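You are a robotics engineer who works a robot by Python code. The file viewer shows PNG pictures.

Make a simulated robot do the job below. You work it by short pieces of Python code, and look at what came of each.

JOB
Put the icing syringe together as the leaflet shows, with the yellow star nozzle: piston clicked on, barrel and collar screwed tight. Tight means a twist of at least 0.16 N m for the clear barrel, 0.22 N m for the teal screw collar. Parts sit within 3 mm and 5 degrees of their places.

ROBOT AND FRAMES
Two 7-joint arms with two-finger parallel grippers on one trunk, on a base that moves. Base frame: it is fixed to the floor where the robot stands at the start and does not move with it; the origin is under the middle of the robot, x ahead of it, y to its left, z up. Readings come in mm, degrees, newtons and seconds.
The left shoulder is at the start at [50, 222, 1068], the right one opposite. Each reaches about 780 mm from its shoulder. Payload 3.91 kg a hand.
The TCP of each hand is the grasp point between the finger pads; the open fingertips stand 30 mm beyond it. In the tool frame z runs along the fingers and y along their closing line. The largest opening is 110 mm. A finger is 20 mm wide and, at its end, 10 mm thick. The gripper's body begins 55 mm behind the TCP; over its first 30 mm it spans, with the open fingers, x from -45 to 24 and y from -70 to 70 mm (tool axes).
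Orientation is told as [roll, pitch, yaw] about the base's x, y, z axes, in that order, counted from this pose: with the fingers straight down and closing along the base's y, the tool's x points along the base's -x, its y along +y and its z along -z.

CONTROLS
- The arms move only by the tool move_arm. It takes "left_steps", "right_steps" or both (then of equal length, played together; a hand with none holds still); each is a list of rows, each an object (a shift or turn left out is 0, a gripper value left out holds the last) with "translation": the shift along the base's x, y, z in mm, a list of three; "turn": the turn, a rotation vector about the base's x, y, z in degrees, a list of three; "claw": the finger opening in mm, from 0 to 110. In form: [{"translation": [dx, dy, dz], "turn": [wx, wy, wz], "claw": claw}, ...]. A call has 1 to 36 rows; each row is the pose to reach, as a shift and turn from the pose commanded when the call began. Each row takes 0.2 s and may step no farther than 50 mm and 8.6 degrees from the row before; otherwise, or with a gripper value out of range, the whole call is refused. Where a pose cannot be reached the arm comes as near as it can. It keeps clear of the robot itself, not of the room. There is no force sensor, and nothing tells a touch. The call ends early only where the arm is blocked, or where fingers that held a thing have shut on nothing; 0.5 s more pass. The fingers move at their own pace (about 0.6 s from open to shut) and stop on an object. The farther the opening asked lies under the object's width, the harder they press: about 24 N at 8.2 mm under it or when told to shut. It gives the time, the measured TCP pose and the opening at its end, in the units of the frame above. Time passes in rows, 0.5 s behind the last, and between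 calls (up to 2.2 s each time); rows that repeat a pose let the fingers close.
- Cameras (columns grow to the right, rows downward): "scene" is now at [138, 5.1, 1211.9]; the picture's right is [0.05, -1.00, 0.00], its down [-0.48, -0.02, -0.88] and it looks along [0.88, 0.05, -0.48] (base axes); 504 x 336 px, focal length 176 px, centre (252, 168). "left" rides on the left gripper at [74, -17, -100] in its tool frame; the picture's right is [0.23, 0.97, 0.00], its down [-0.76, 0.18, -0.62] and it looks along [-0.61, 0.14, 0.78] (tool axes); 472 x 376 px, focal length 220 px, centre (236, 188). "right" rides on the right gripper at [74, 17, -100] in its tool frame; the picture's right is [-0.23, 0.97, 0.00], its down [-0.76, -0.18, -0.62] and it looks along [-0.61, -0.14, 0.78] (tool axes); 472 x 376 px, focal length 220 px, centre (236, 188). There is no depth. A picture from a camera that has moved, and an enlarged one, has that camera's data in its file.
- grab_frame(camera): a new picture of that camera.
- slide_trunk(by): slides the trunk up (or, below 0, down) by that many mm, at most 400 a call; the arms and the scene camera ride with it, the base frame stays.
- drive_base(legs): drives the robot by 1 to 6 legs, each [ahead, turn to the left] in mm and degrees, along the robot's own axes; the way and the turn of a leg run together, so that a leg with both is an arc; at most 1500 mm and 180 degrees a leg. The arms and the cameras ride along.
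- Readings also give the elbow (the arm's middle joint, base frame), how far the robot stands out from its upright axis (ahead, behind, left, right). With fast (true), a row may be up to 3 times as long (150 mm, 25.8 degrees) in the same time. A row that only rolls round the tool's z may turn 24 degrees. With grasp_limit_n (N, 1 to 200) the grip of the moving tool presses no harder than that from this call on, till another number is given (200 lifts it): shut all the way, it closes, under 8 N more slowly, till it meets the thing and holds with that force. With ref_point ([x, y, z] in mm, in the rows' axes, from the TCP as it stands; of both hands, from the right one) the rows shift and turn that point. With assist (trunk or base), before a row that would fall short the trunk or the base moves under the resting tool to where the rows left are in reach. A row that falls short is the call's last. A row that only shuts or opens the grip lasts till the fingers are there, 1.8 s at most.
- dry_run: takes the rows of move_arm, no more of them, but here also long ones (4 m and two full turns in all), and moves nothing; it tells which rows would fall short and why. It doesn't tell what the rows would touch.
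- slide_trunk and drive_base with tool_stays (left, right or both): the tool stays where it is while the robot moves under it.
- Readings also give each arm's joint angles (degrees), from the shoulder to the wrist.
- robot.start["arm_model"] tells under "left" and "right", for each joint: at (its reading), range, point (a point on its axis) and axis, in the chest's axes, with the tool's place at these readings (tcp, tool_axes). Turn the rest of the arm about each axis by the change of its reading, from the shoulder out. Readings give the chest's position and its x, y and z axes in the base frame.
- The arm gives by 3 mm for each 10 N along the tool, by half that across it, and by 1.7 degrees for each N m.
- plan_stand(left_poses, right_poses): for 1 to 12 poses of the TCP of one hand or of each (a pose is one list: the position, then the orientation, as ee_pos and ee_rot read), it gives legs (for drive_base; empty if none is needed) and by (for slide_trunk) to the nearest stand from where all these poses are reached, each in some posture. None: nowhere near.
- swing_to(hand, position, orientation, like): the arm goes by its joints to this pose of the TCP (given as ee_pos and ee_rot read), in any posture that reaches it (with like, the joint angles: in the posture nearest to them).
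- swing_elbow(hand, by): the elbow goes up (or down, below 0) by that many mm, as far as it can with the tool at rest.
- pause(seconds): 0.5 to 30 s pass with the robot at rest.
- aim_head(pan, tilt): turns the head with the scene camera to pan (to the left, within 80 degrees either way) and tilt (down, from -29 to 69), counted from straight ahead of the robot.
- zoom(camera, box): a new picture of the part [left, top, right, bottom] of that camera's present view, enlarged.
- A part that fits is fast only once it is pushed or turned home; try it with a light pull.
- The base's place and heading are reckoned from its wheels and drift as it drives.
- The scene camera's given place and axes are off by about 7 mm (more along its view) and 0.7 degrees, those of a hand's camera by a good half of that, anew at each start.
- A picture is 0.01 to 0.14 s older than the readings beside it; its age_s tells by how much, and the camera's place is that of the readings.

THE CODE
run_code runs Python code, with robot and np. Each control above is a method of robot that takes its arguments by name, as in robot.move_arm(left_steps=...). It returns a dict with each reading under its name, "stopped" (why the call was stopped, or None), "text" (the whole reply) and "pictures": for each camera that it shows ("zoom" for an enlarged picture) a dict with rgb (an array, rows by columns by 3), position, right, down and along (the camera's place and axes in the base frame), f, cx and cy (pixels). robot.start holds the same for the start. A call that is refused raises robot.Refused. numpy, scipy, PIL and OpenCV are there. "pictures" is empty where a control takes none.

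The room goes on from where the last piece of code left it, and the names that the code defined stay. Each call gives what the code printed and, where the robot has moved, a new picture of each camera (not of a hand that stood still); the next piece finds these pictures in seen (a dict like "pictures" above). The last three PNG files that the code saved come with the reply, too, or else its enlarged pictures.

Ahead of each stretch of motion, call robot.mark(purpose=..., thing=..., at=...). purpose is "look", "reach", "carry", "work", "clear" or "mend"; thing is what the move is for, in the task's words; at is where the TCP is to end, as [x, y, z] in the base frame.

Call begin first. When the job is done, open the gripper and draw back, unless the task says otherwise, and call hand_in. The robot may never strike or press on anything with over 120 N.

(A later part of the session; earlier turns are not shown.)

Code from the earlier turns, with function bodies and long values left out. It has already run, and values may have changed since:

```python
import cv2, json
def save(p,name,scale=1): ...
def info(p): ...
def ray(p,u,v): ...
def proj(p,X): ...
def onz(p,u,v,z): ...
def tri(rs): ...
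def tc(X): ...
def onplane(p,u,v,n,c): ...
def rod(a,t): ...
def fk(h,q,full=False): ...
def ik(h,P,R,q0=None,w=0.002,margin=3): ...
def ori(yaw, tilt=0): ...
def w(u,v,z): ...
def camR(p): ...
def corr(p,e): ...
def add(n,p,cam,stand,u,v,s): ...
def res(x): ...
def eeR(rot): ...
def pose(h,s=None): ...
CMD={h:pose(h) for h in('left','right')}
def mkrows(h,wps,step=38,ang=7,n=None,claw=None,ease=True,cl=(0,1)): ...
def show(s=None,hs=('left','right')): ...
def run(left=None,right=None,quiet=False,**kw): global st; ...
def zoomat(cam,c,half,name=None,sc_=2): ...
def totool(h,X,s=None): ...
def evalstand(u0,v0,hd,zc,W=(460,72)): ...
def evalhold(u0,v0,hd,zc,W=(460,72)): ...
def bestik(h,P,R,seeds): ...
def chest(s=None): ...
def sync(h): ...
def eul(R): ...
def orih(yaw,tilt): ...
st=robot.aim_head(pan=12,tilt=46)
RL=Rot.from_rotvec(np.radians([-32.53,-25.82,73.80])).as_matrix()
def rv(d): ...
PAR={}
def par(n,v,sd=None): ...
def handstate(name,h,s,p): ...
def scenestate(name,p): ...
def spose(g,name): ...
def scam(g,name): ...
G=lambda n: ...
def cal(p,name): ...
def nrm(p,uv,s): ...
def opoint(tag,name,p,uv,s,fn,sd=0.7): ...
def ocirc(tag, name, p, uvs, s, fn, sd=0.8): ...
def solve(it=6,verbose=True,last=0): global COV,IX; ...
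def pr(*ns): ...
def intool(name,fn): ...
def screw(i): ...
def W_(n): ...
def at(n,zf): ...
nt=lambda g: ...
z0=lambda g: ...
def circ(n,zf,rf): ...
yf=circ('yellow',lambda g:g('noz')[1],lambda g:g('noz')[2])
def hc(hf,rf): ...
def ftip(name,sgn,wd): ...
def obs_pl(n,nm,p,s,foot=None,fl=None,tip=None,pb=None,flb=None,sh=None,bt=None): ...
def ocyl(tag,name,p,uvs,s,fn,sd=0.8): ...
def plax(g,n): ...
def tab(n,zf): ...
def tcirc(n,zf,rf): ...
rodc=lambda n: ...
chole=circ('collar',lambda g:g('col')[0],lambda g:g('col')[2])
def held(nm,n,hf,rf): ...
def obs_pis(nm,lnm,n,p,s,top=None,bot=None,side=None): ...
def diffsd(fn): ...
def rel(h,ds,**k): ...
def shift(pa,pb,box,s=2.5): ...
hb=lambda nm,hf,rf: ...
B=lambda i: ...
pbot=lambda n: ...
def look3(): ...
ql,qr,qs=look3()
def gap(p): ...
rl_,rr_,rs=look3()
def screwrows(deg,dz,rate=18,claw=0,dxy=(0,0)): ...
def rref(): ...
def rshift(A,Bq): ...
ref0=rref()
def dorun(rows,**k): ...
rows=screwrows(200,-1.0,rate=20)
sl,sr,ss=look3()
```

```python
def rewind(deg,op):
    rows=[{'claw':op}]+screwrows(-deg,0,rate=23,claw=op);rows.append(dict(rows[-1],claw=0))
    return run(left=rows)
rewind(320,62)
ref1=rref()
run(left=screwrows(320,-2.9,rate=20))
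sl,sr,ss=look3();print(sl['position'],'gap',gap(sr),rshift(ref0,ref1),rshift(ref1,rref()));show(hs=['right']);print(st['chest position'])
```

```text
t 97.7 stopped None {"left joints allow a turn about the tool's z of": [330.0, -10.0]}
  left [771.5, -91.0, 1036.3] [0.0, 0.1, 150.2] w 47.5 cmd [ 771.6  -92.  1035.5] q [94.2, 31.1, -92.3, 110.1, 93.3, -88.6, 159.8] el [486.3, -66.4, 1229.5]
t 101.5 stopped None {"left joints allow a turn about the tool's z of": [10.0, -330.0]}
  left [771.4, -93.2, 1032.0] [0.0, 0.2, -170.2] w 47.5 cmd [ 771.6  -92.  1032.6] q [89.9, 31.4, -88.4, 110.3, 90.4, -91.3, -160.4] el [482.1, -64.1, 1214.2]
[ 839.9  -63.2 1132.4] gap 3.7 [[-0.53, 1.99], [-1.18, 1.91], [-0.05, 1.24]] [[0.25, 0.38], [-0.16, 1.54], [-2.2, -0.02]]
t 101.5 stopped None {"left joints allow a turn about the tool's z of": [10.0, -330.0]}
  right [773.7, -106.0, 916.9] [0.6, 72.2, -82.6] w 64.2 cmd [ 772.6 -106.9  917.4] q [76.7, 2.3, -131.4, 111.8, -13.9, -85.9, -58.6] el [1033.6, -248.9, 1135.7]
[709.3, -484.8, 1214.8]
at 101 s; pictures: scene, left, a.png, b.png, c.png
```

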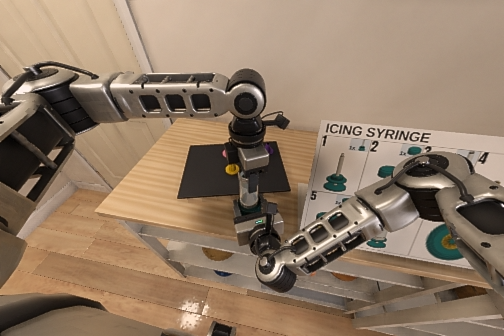

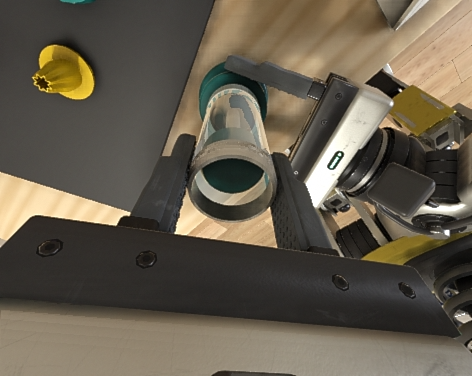

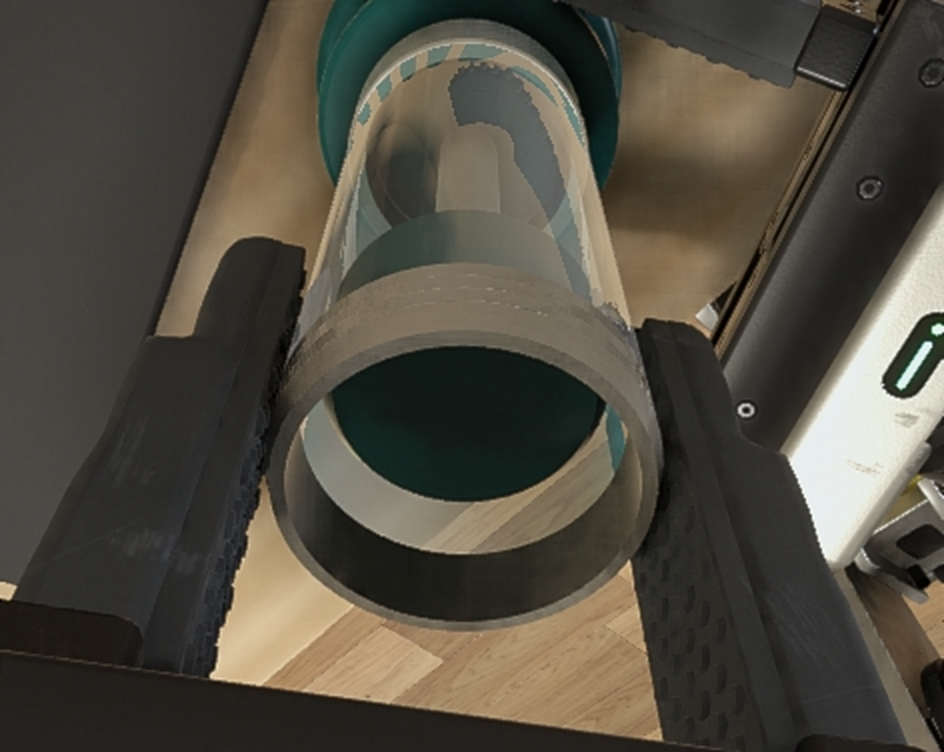

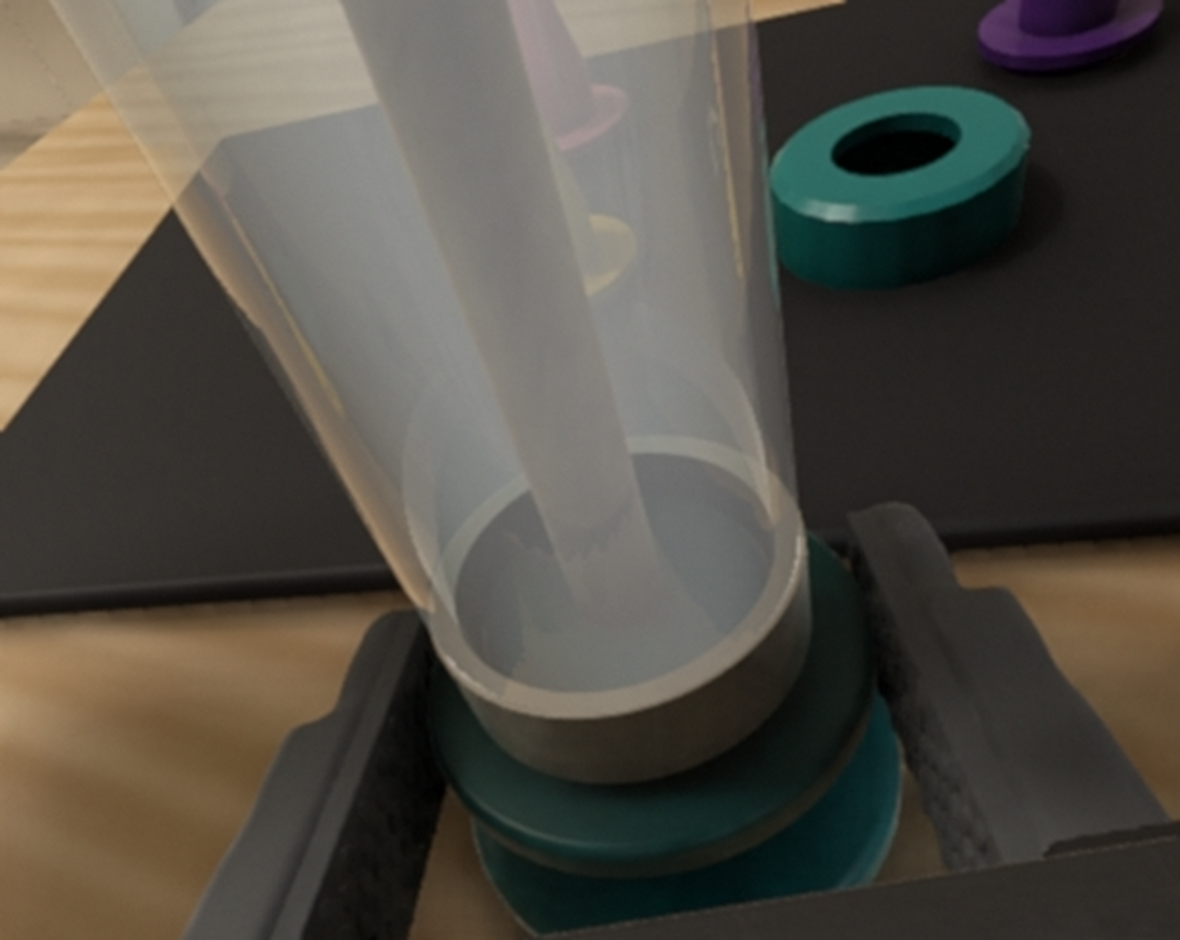

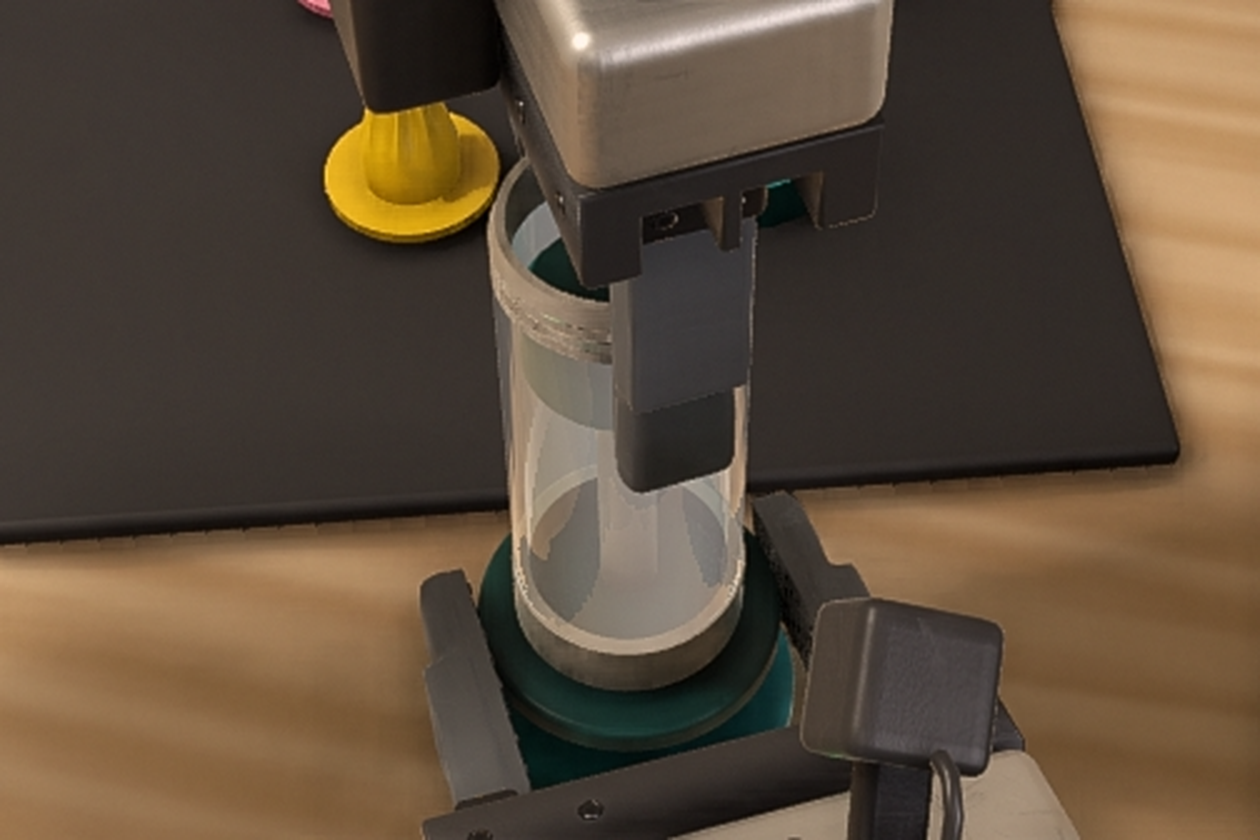

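```python
PATCH=[((300,45),900),((430,110),885),((70,130),885),((40,32),None),((345,30),895)]
def rref(): return [zoomat('right',c,32) for c,_ in PATCH]
def rmotion(A,Bq):
    J=[];y=[];c0=np.r_[PAR['W2'][:2],913]
    boxes=[(150,130,1030,800),(600,300,1080,800),(150,400,800,860),(40,40,520,560),(200,30,900,330)]
    for (c,z),a,b,bx in zip(PATCH,A,Bq,boxes):
        try: s_,cc=shift(a,b,bx)
        except cv2.error: continue
        q=cal(a,'Re');u,v=(bx[0]+bx[2])/5,(bx[1]+bx[3])/5
        X=onz(q,u,v,z) if z else ray(q,u,v)[0]+950*ray(q,u,v)[1]
        cols=[]
        for k in range(6):
            d=np.zeros(6);d[k]=1e-3
            cols.append((proj(q,c0+rv(-d[3:])@(X-c0)-d[:3])-proj(q,X))/1e-3)
        J.append(np.array(cols).T);y+=s_
    J=np.vstack(J+[np.diag([.3,.3,.3,.3,.3,.1])]);y=np.r_[y,np.zeros(6)]
    x=np.linalg.lstsq(J,y,rcond=None)[0]
    return 'shift %s turn %s resid %.2f -> twist %.2f Nm'%(x[:3].round(2).tolist(),x[3:].round(2).tolist(),np.abs(J@x-y).max(),-x[5]/1.7)
rewind(320,62)
ref1=rref()
run(left=screwrows(320,-2.9,rate=20))
sl,sr,ss=look3();print(sl['position'],'gap',gap(sr),rmotion(ref1,rref()));show(hs=['right'])
```

```text
t 106.2 stopped None {"left joints allow a turn about the tool's z of": [330.0, -10.0]}
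  left [772.8, -91.8, 1034.5] [0.0, 0.1, 150.1] w 47.2 cmd [ 771.6  -92.  1032.6] q [94.6, 31.2, -92.0, 110.0, 93.8, -88.9, 159.6] el [483.1, -64.7, 1227.6]
t 110.0 stopped None {"left joints allow a turn about the tool's z of": [10.0, -330.0]}
  left [771.1, -93.0, 1031.9] [-0.2, 0.1, -170.1] w 47.2 cmd [ 771.6  -92.  1029.7] q [90.1, 31.1, -87.7, 110.2, 90.7, -92.1, -160.4] el [485.2, -65.1, 1208.7]
[ 841.4  -64.7 1130.8] gap 15.05 shift [0.14, -0.02, -0.12] turn [0.06, -0.03, 0.0] resid 0.30 -> twist -0.00 Nm
t 110.0 stopped None {"left joints allow a turn about the tool's z of": [10.0, -330.0]}
  right [773.9, -106.1, 916.8] [0.3, 72.3, -82.8] w 64.2 cmd [ 772.6 -106.9  917.4] q [77.6, 2.4, -131.1, 112.8, -13.2, -86.3, -58.7] el [1033.1, -249.1, 1132.3]
at 110 s; pictures: scene, a.png, b.png, c.png
```

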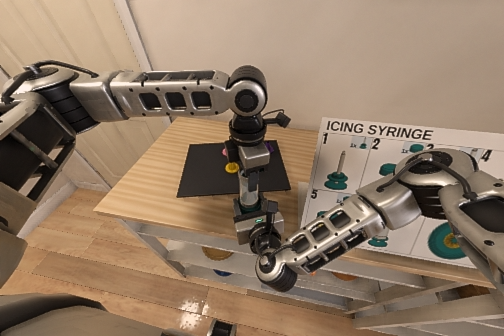

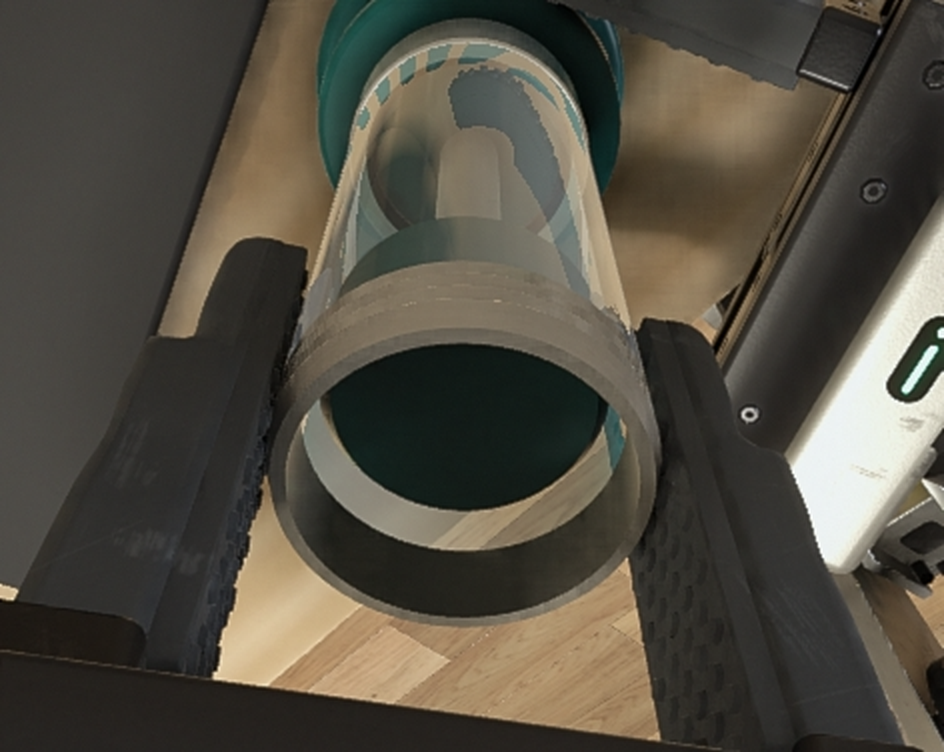

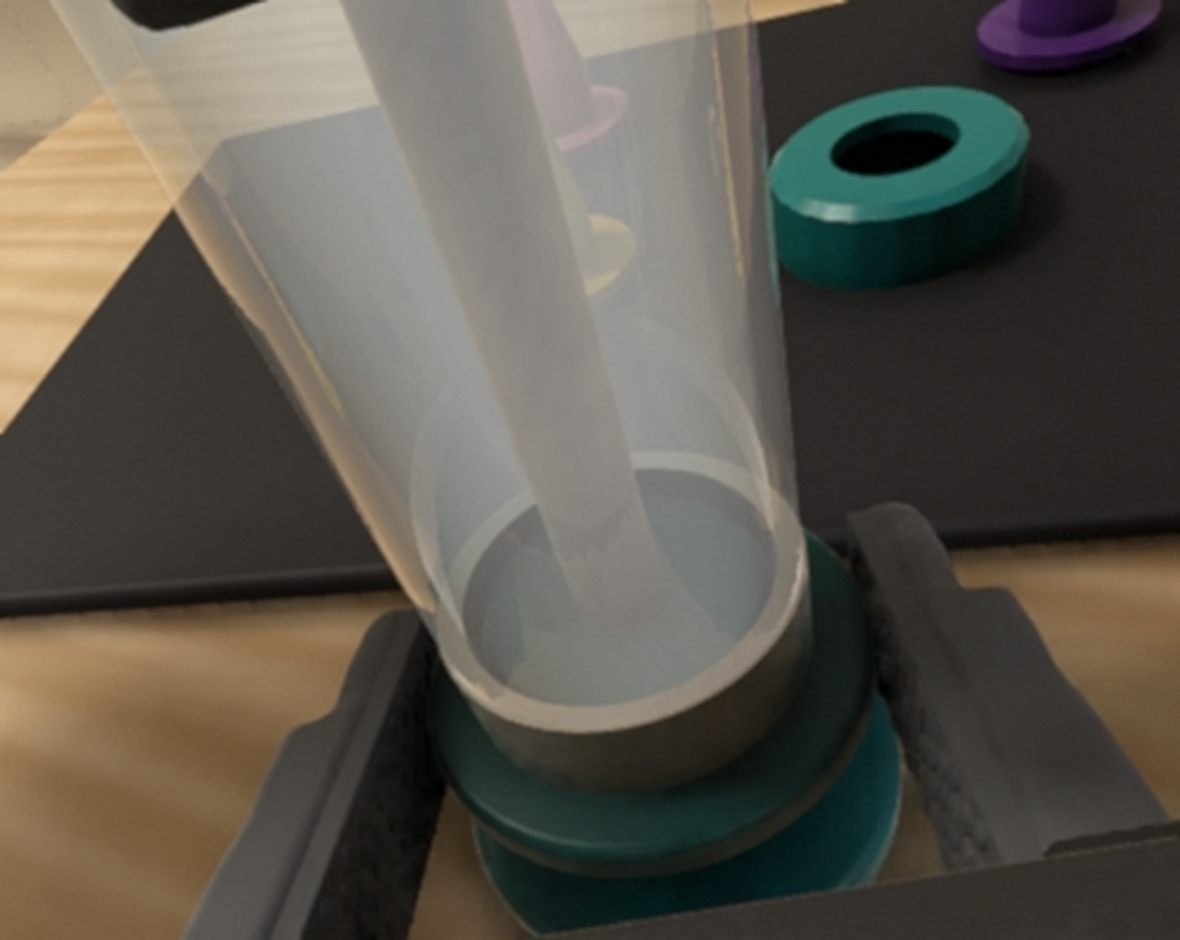

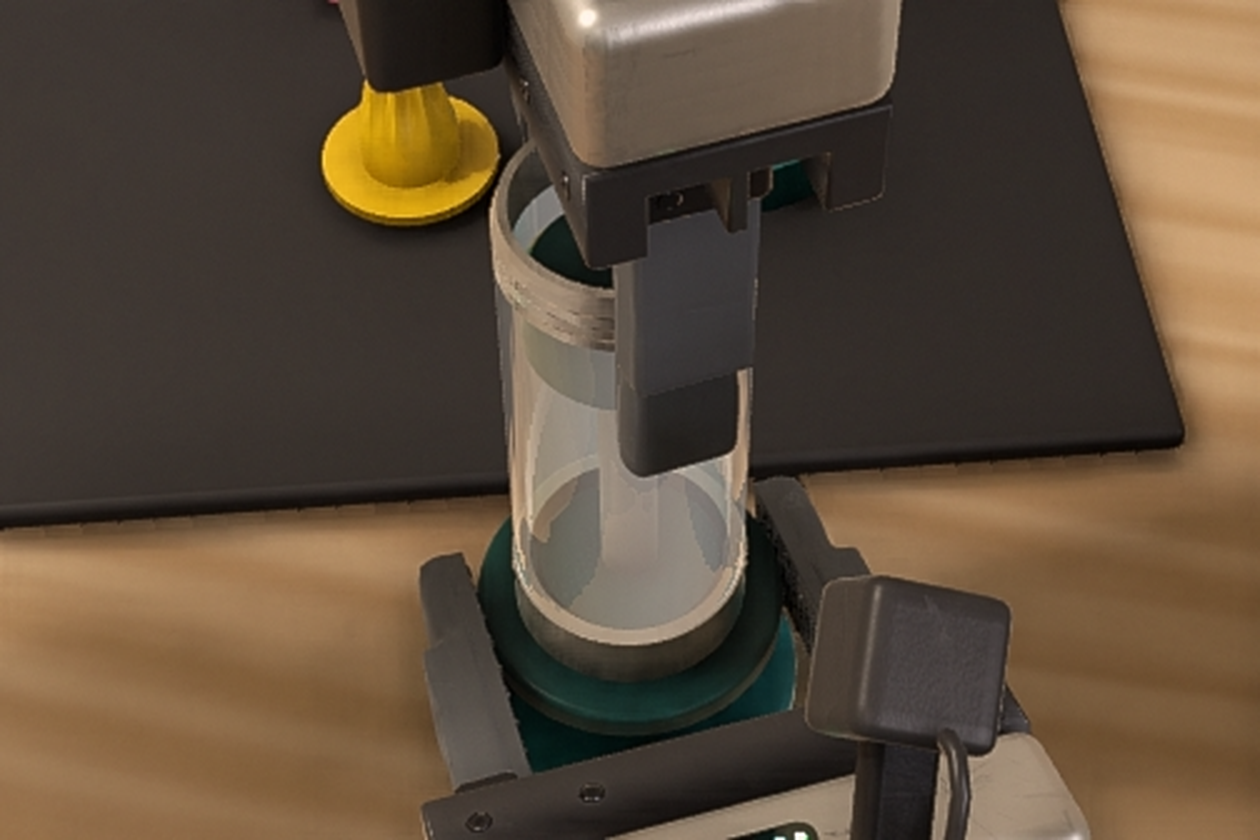

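```python
def gap(p):
    q=cal(p,'Re');g=cv2.GaussianBlur(p['rgb'][...,0].astype(np.float32),(0,0),.8)
    c0=np.r_[PAR['W2'][:2],PAR['ztab'][0]+PAR['plu'][2]];d=q['position']-c0;a0=np.arctan2(d[1],d[0])
    th=a0+np.radians(np.linspace(-45,45,61));hs_=np.arange(11,18,.02);sc_=[]
    for h in hs_:
        v=[]
        for dz in(.6,-.6):
            uv=proj(q,c0+np.c_[24.44*np.cos(th),24.44*np.sin(th),np.full(61,h+dz)])-.5
            v.append(cv2.remap(g,uv[None,:,0].astype(np.float32),uv[None,:,1].astype(np.float32),cv2.INTER_LINEAR).mean())
        sc_.append(np.log(v[0]+15)-np.log(v[1]+15))
    return round(float(hs_[np.argmax(sc_)])-14.05,2)
print(gap(sr))
rewind(260,62)
ref1=rref()
run(left=screwrows(130,-1.0,rate=18))
sl,sr,ss=look3();print(sl['position'],'gap',gap(sr),rmotion(ref1,rref()),'cmd yaw',eul(CMD['left'][1]));show(hs=['right'])
```

```text
0.97
t 114.7 stopped None {"left joints allow a turn about the tool's z of": [270.0, -70.0]}
  left [770.9, -91.0, 1031.9] [0.1, 0.3, 89.7] w 47.9 cmd [ 771.6  -92.  1029.7] q [92.3, 31.0, -90.3, 109.7, 92.5, -90.2, 99.2] el [486.9, -64.1, 1220.7]
t 117.0 stopped None {"left joints allow a turn about the tool's z of": [140.0, -200.0]}
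  left [772.0, -92.4, 1028.9] [-0.2, 0.2, -39.7] w 47.0 cmd [ 771.6  -92.  1028.7] q [91.8, 31.0, -89.6, 109.9, 92.0, -91.0, -30.1] el [484.8, -63.8, 1216.0]
[ 704.1  -58.9 1128.9] gap -0.11 shift [-0.04, 0.41, -0.02] turn [-0.15, -0.06, -0.28] resid 0.50 -> twist 0.17 Nm cmd yaw [ -0.1   0.2 -40. ]
t 117.0 stopped None {"left joints allow a turn about the tool's z of": [140.0, -200.0]}
  right [772.1, -107.0, 916.7] [0.2, 72.1, -83.0] w 64.2 cmd [ 772.6 -106.9  917.4] q [78.4, 2.0, -131.1, 113.2, -12.2, -86.6, -58.4] el [1033.0, -245.9, 1129.8]
at 117 s; pictures: scene, left, a.png, b.png, c.png
```

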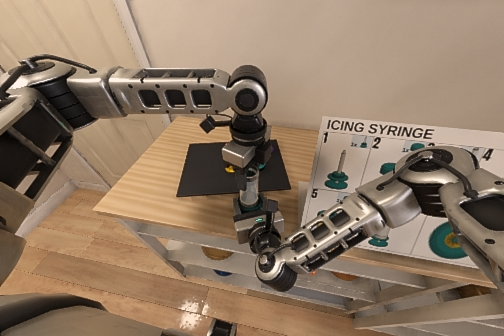

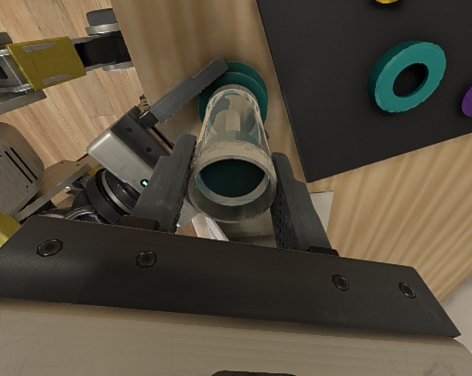

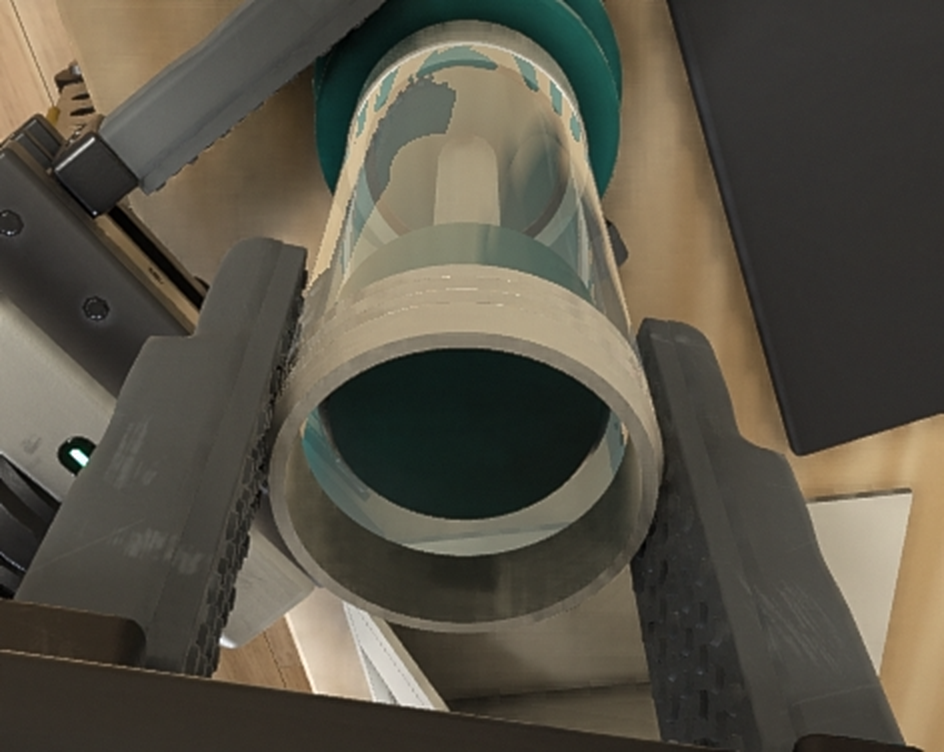

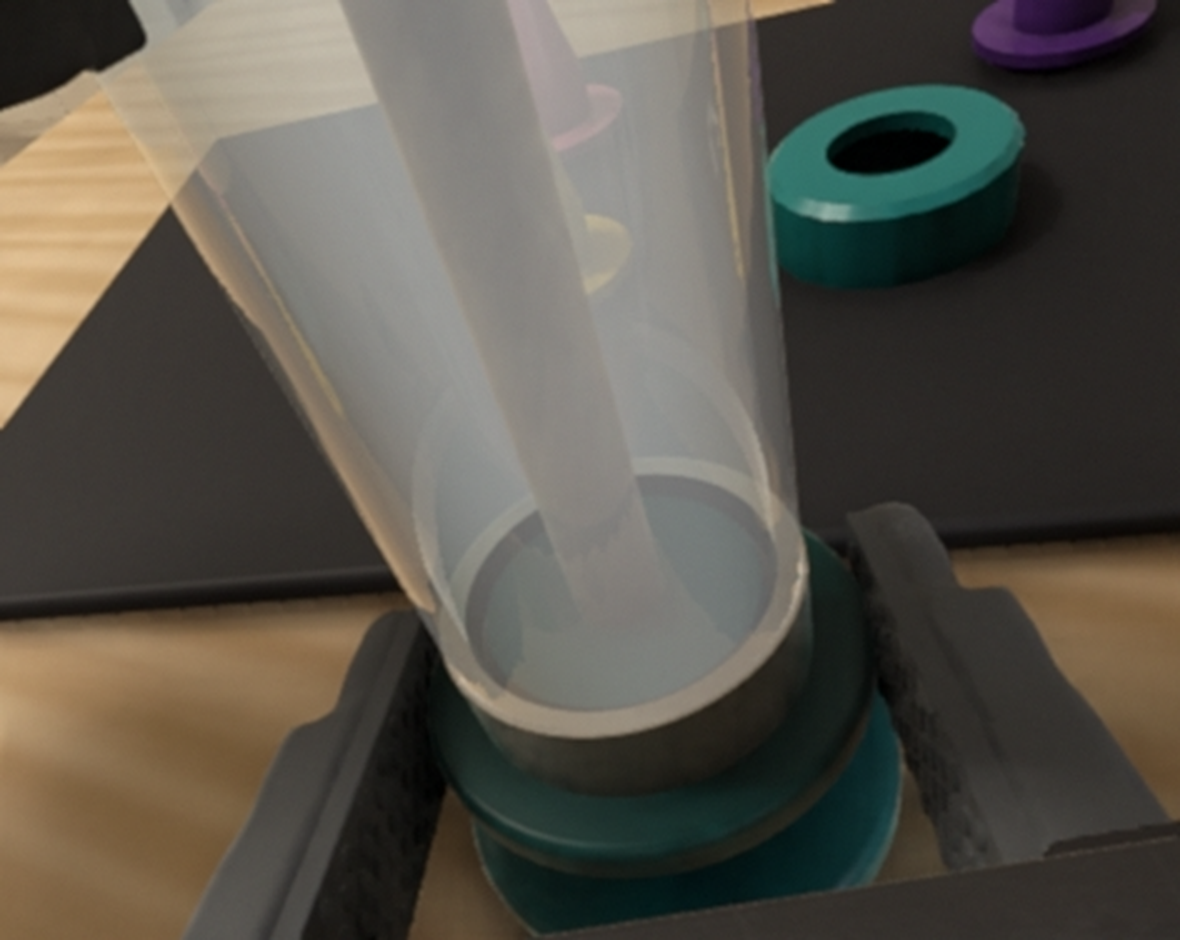

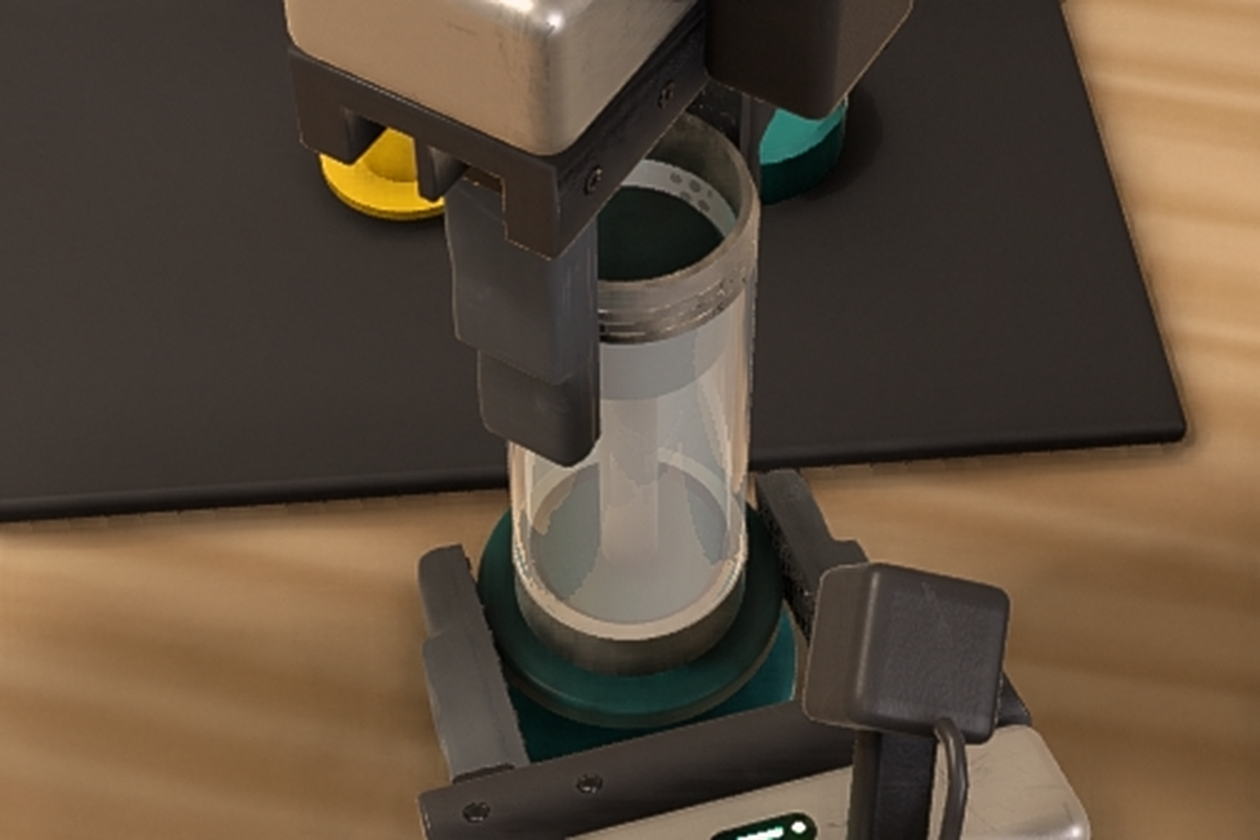

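```python
ref2=rref()
run(left=screwrows(14,-0.1,rate=6))
sr=zoomat('right',(225,115),115,'b.png',2);ref3=rref()
print('gap',gap(sr),rmotion(ref1,ref3),'|',rmotion(ref2,ref3),'cmd yaw',eul(CMD['left'][1]));show(hs=['right'])
q=robot.grab_frame(camera='left')['pictures']['left'];print(eul(camR(q)@RL.T).round(2).tolist())
```

```text
t 118.1 stopped None {"left joints allow a turn about the tool's z of": [120.0, -210.0]}
  left [772.1, -92.9, 1028.8] [-0.1, 0.3, -53.4] w 47.7 cmd [ 771.6  -92.  1028.6] q [91.4, 31.0, -89.2, 110.1, 91.5, -91.3, -43.6] el [483.9, -60.6, 1213.8]
gap -0.13 shift [-0.13, 0.13, -0.26] turn [0.1, -0.04, -0.73] resid 5.09 -> twist 0.43 Nm | shift [0.84, -0.16, -0.31] turn [0.13, 0.05, -0.11] resid 1.30 -> twist 0.06 Nm cmd yaw [ -0.1   0.2 -54. ]
t 118.1 stopped None {"left joints allow a turn about the tool's z of": [120.0, -210.0]}
  right [772.1, -107.3, 916.6] [0.4, 72.2, -83.3] w 64.2 cmd [ 772.6 -106.9  917.4] q [78.2, 1.9, -131.1, 113.1, -12.1, -87.0, -58.4] el [1033.5, -244.0, 1131.1]
[-0.08, 0.32, -53.48]
at 118 s; pictures: scene, left, b.png
```

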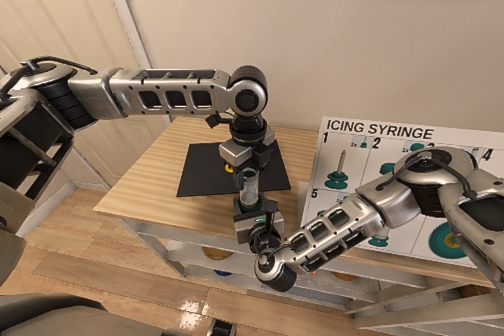

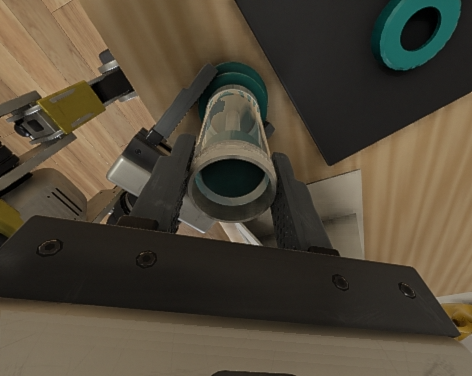

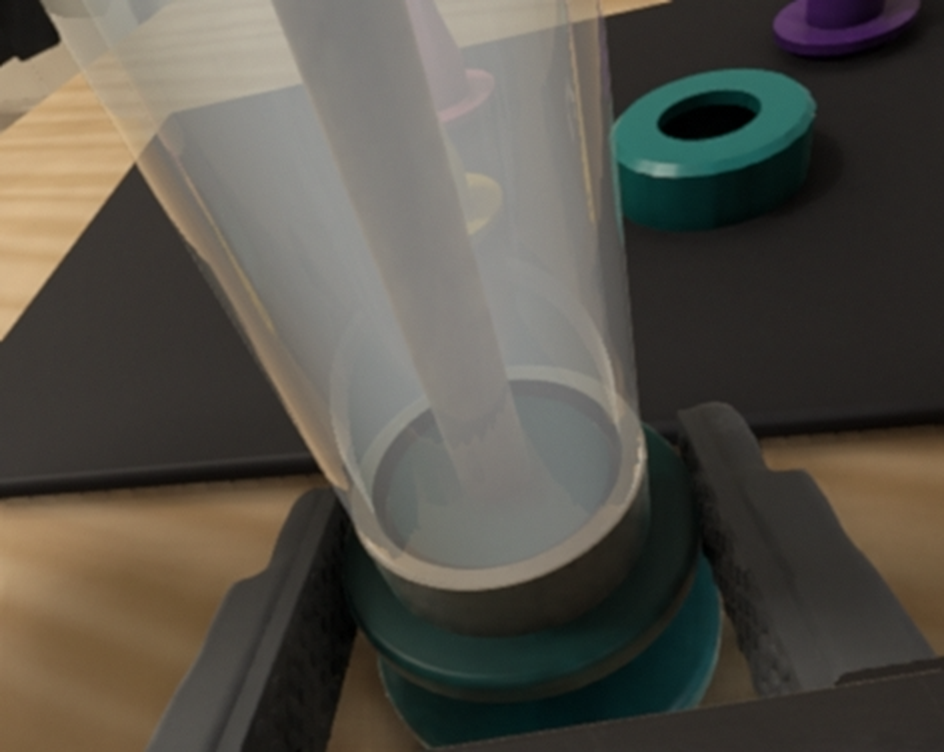

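```python
def rmotion(A,Bq,use=(0,1,2,3,4)):
    J=[];y=[];c0=np.r_[PAR['W2'][:2],913]
    boxes=[(500,130,1030,800),(600,300,1080,800),(150,400,800,860),(40,40,520,560),(200,30,900,330)]
    for i,((c,z),a,b,bx) in enumerate(zip(PATCH,A,Bq,boxes)):
        if i not in use: continue
        try: s_,cc=shift(a,b,bx)
        except cv2.error: continue
        if cc<.96: continue
        q=cal(a,'Re');u,v=(bx[0]+bx[2])/5,(bx[1]+bx[3])/5
        X=onz(q,u,v,z) if z else ray(q,u,v)[0]+950*ray(q,u,v)[1]
        cols=[]
        for k in range(6):
            d=np.zeros(6);d[k]=1e-3
            cols.append((proj(q,c0+rv(-d[3:])@(X-c0)-d[:3])-proj(q,X))/1e-3)
        J.append(np.array(cols).T);y+=s_
    n=len(J);J=np.vstack(J+[np.diag([.5,.5,.5,.5,.5,.1])]);y=np.r_[y,np.zeros(6)]
    x=np.linalg.lstsq(J,y,rcond=None)[0]
    return '%d patches shift %s turn %s resid %.2f -> twist %.2f Nm'%(n,x[:3].round(2).tolist(),x[3:].round(2).tolist(),np.abs(J@x-y).max(),-x[5]/1.7)
print(rmotion(ref1,ref2,(0,1,2,4)),rmotion(ref1,ref3,(0,1,2,4)))
robot.mark(purpose='clear',thing='clear barrel',at=[771,-88,1080])
run(left=[{'claw':66}]);ref4=rref();print(rmotion(ref4,ref3,(0,1,2,4)))
robot.mark(purpose='reach',thing='yellow star nozzle',at=[735,63,928])
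rows=mkrows('left',[([771,-90,1078],ori(-50)),([745,25,1080],ori(-28)),([734.8,63.2,985],ori(-20))],step=34,ang=7.6,claw=48,cl=(.5,1))
run(left=rows);st_t=st
tl=zoomat('left',(234,130),40,'a.png',2.5);ts=zoomat('scene',(243,180),34,'c.png',2.5)
```

```text
4 patches shift [-0.22, 0.37, 0.1] turn [-0.19, -0.09, -0.33] resid 0.19 -> twist 0.19 Nm 4 patches shift [0.25, 0.18, -0.07] turn [-0.09, -0.08, -0.56] resid 0.18 -> twist 0.33 Nm
t 118.6 stopped None {"left joints allow a turn about the tool's z of": [120.0, -210.0]}
  left [772.4, -92.6, 1026.9] [0.0, 0.4, -53.9] w 65.9 cmd [ 771.6  -92.  1028.6] q [91.3, 31.0, -89.2, 110.1, 91.3, -91.2, -44.1] el [483.9, -60.6, 1213.8]
4 patches shift [1.07, 0.45, -0.03] turn [-0.01, 0.01, -0.75] resid 0.54 -> twist 0.44 Nm
t 121.1 stopped None {"left joints allow a turn about the tool's z of": [130.0, -210.0]}
  left [733.9, 62.2, 982.9] [0.1, 0.1, -20.2] w 48.0 cmd [734.8  63.2 985. ] q [87.4, 33.0, -92.2, 80.0, 88.3, -86.1, -42.3] el [474.3, -63.7, 1192.1]
at 121 s; pictures: scene, left, a.png, c.png
```

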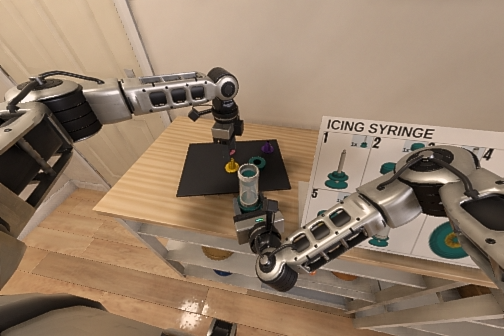

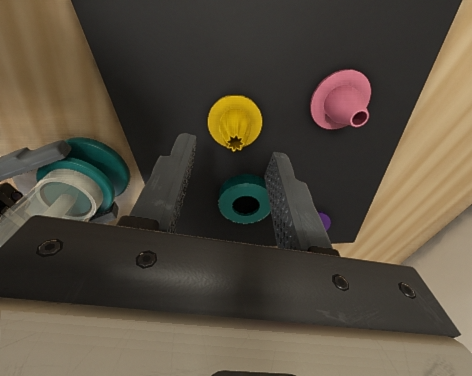

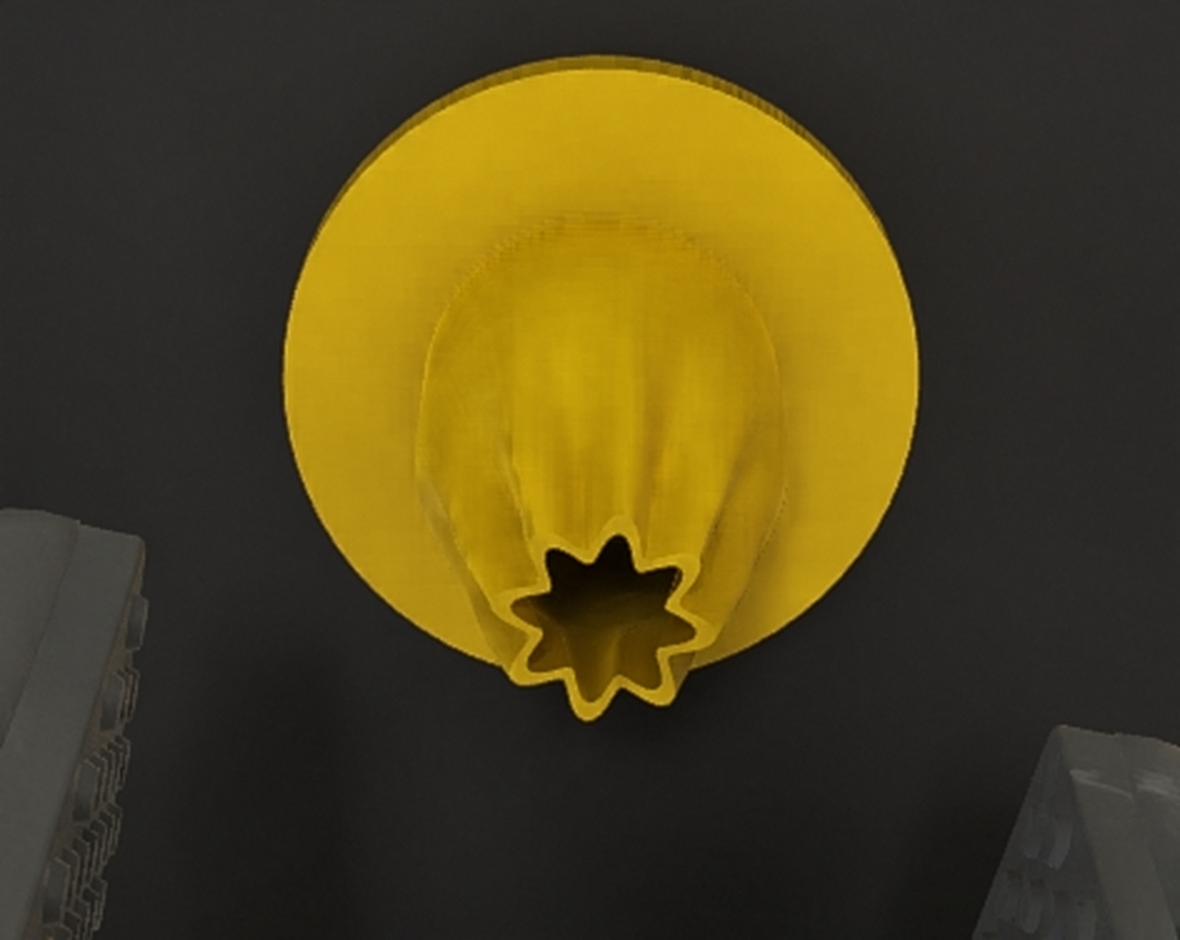

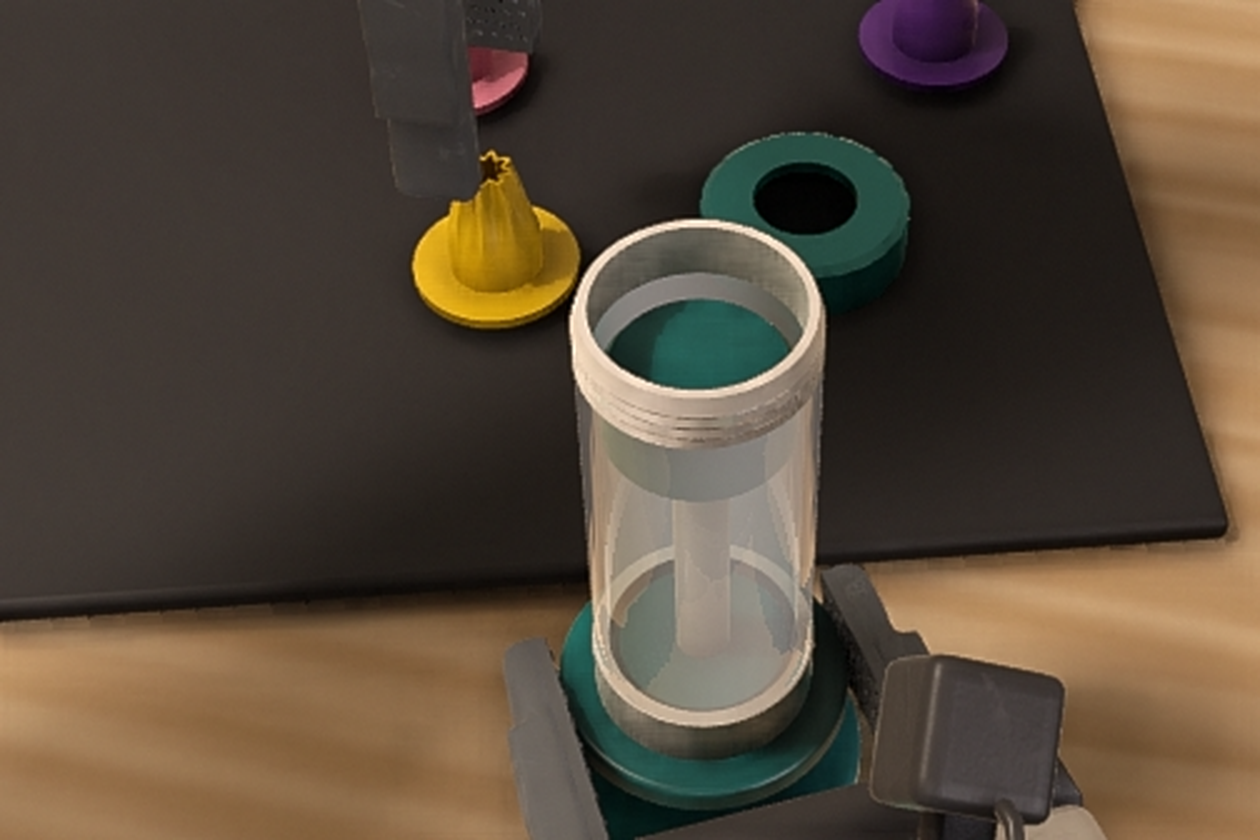

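```python
handstate('Lt','left',st_t,tl);scenestate('Ht',ts)
opoint('ytip','Lt',tl,(604,621),2.5,at('yellow',nt));ocirc('yf','Lt',tl,[(283,375),(602,69),(919,378),(400,612),(800,618)],2.5,yf)
par('noz2',[2.5]);ocirc('yfb','Lt',tl,[(602,54)],2.5,circ('yellow',lambda g:g('noz')[1]-g('noz2')[0],lambda g:g('noz')[2]))
tl0=seen['left'];opoint('ptip','Lt',tl0,(359.5,118.5),1,at('pink',nt),.6)
ocirc('yf','Ht',ts,[(412,265),(580,260),(495,324)],2.5,yf,1.2);ocirc('chole','Ht',ts,[(753,199),(858,199),(805,162),(806,235)],2.5,chole)
par('W4',PAR['W3'],[1.5,1.5,.3,.3])
abtop=lambda n:tcirc(n,lambda g:g('plu')[2]+g('bar')[0],B(1))
ocirc('btop','Ht',ts,[(583,306),(698,226),(814,306),(699,392)],2.5,abtop('W4'))
ocirc('bo','Ht',ts,[(703,727)],2.5,tcirc('W4',lambda g:g('plu')[2]+g('bar')[3],B(5)))
obs_pl('W4','Ht',ts,2.5,fl=[(561,675),(847,675)],flb=[(704,809)])
np.set_printoptions(precision=2,suppress=True)
solve(3);pr('noz','noz2','W4','zmat')
d_,sd_=diffsd(lambda g:at('yellow',lambda g:g('noz')[1])(g)-spose(g,'Lt')[0]);print(d_,sd_,spose(G,'Lt')[0])
```

```text
step 0.0 big: [] 
noz [42.22  7.2  23.3 ] +- [0.44 0.54 0.1 ]
noz2 [3.39] +- [0.6]
W4 [771.21 -92.65   0.06  -0.18] +- [0.61 0.7  0.2  0.23]
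zmat [888.52] +- [0.54]
[  1.86   1.67 -87.51] [0.32 0.16 0.67] [733.1   61.54 983.23]
at 121 s; pictures: none, as the robot has not moved
```

```python
np.set_printoptions(precision=1,suppress=True)
rows=mkrows('left',[(CMD['left'][0]+[1.4,1.1,-55.3],None)],step=24,claw=42);rows+=[dict(rows[-1],claw=0)]
run(left=rows);st_u=st
ul=zoomat('left',(234,150),52,'a.png',2.5)
```

```text
t 123.3 stopped None {"left joints allow a turn about the tool's z of": [120.0, -210.0]}
  left [737.2, 63.1, 928.4] [0.1, 0.1, -20.2] w 24.6 cmd [736.2  64.3 929.7] q [81.6, 31.2, -93.5, 77.0, 84.5, -80.8, -43.0] el [481.9, -65.7, 1163.9]
at 123 s; pictures: scene, left, a.png
```

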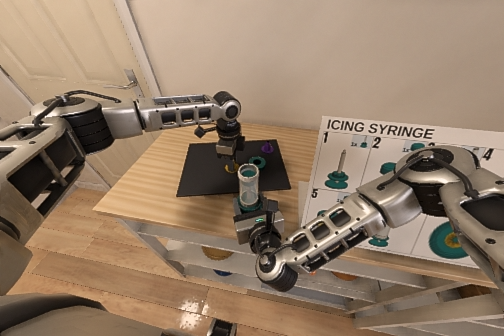

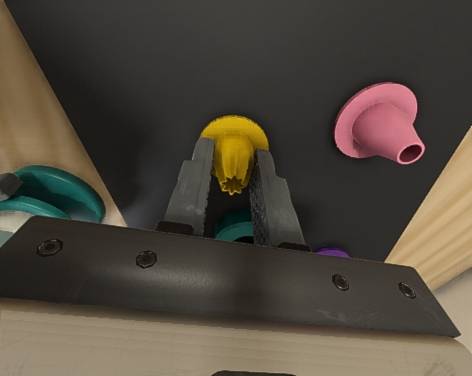

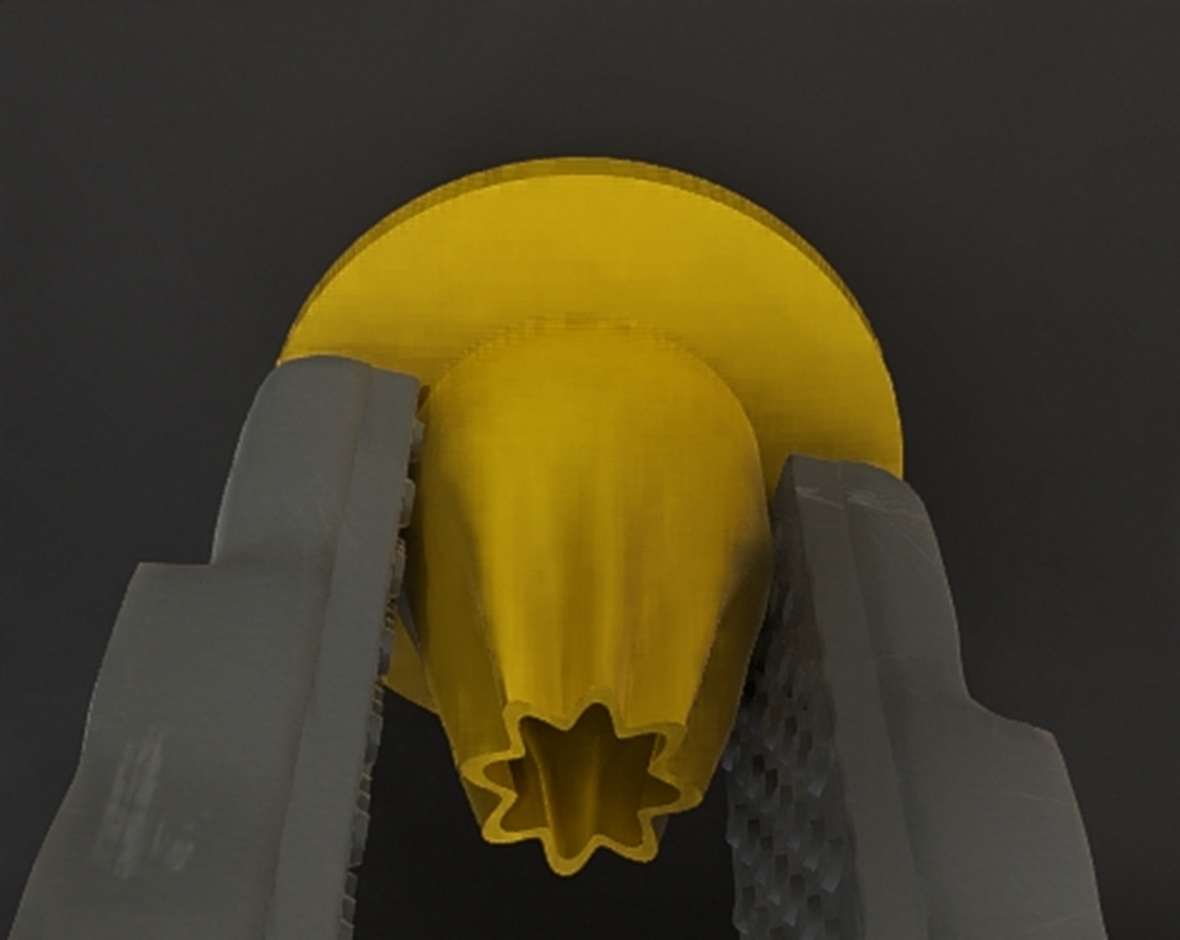

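```python
robot.mark(purpose='carry',thing='yellow star nozzle',at=[773,-93,1072])
run(left=mkrows('left',[([740,55,1020],None),([758,-25,1095],None),([771,-86,1096],None),([772.6,-93.3,1084],None)],step=32,claw=0));st_v=st
vl=zoomat('left',(234,135),62,'a.png',2.5);vs=zoomat('scene',(249,168),28,'c.png',2.5)
```

```text
t 125.9 stopped None {"left joints allow a turn about the tool's z of": [160.0, -180.0]}
  left [771.1, -93.5, 1084.3] [-0.1, 0.0, -20.1] w 24.6 cmd [ 772.6  -93.3 1084. ] q [97.1, 30.7, -85.2, 109.0, 98.7, -96.0, -10.4] el [483.1, -65.7, 1245.5]
at 126 s; pictures: scene, left, a.png, c.png
```

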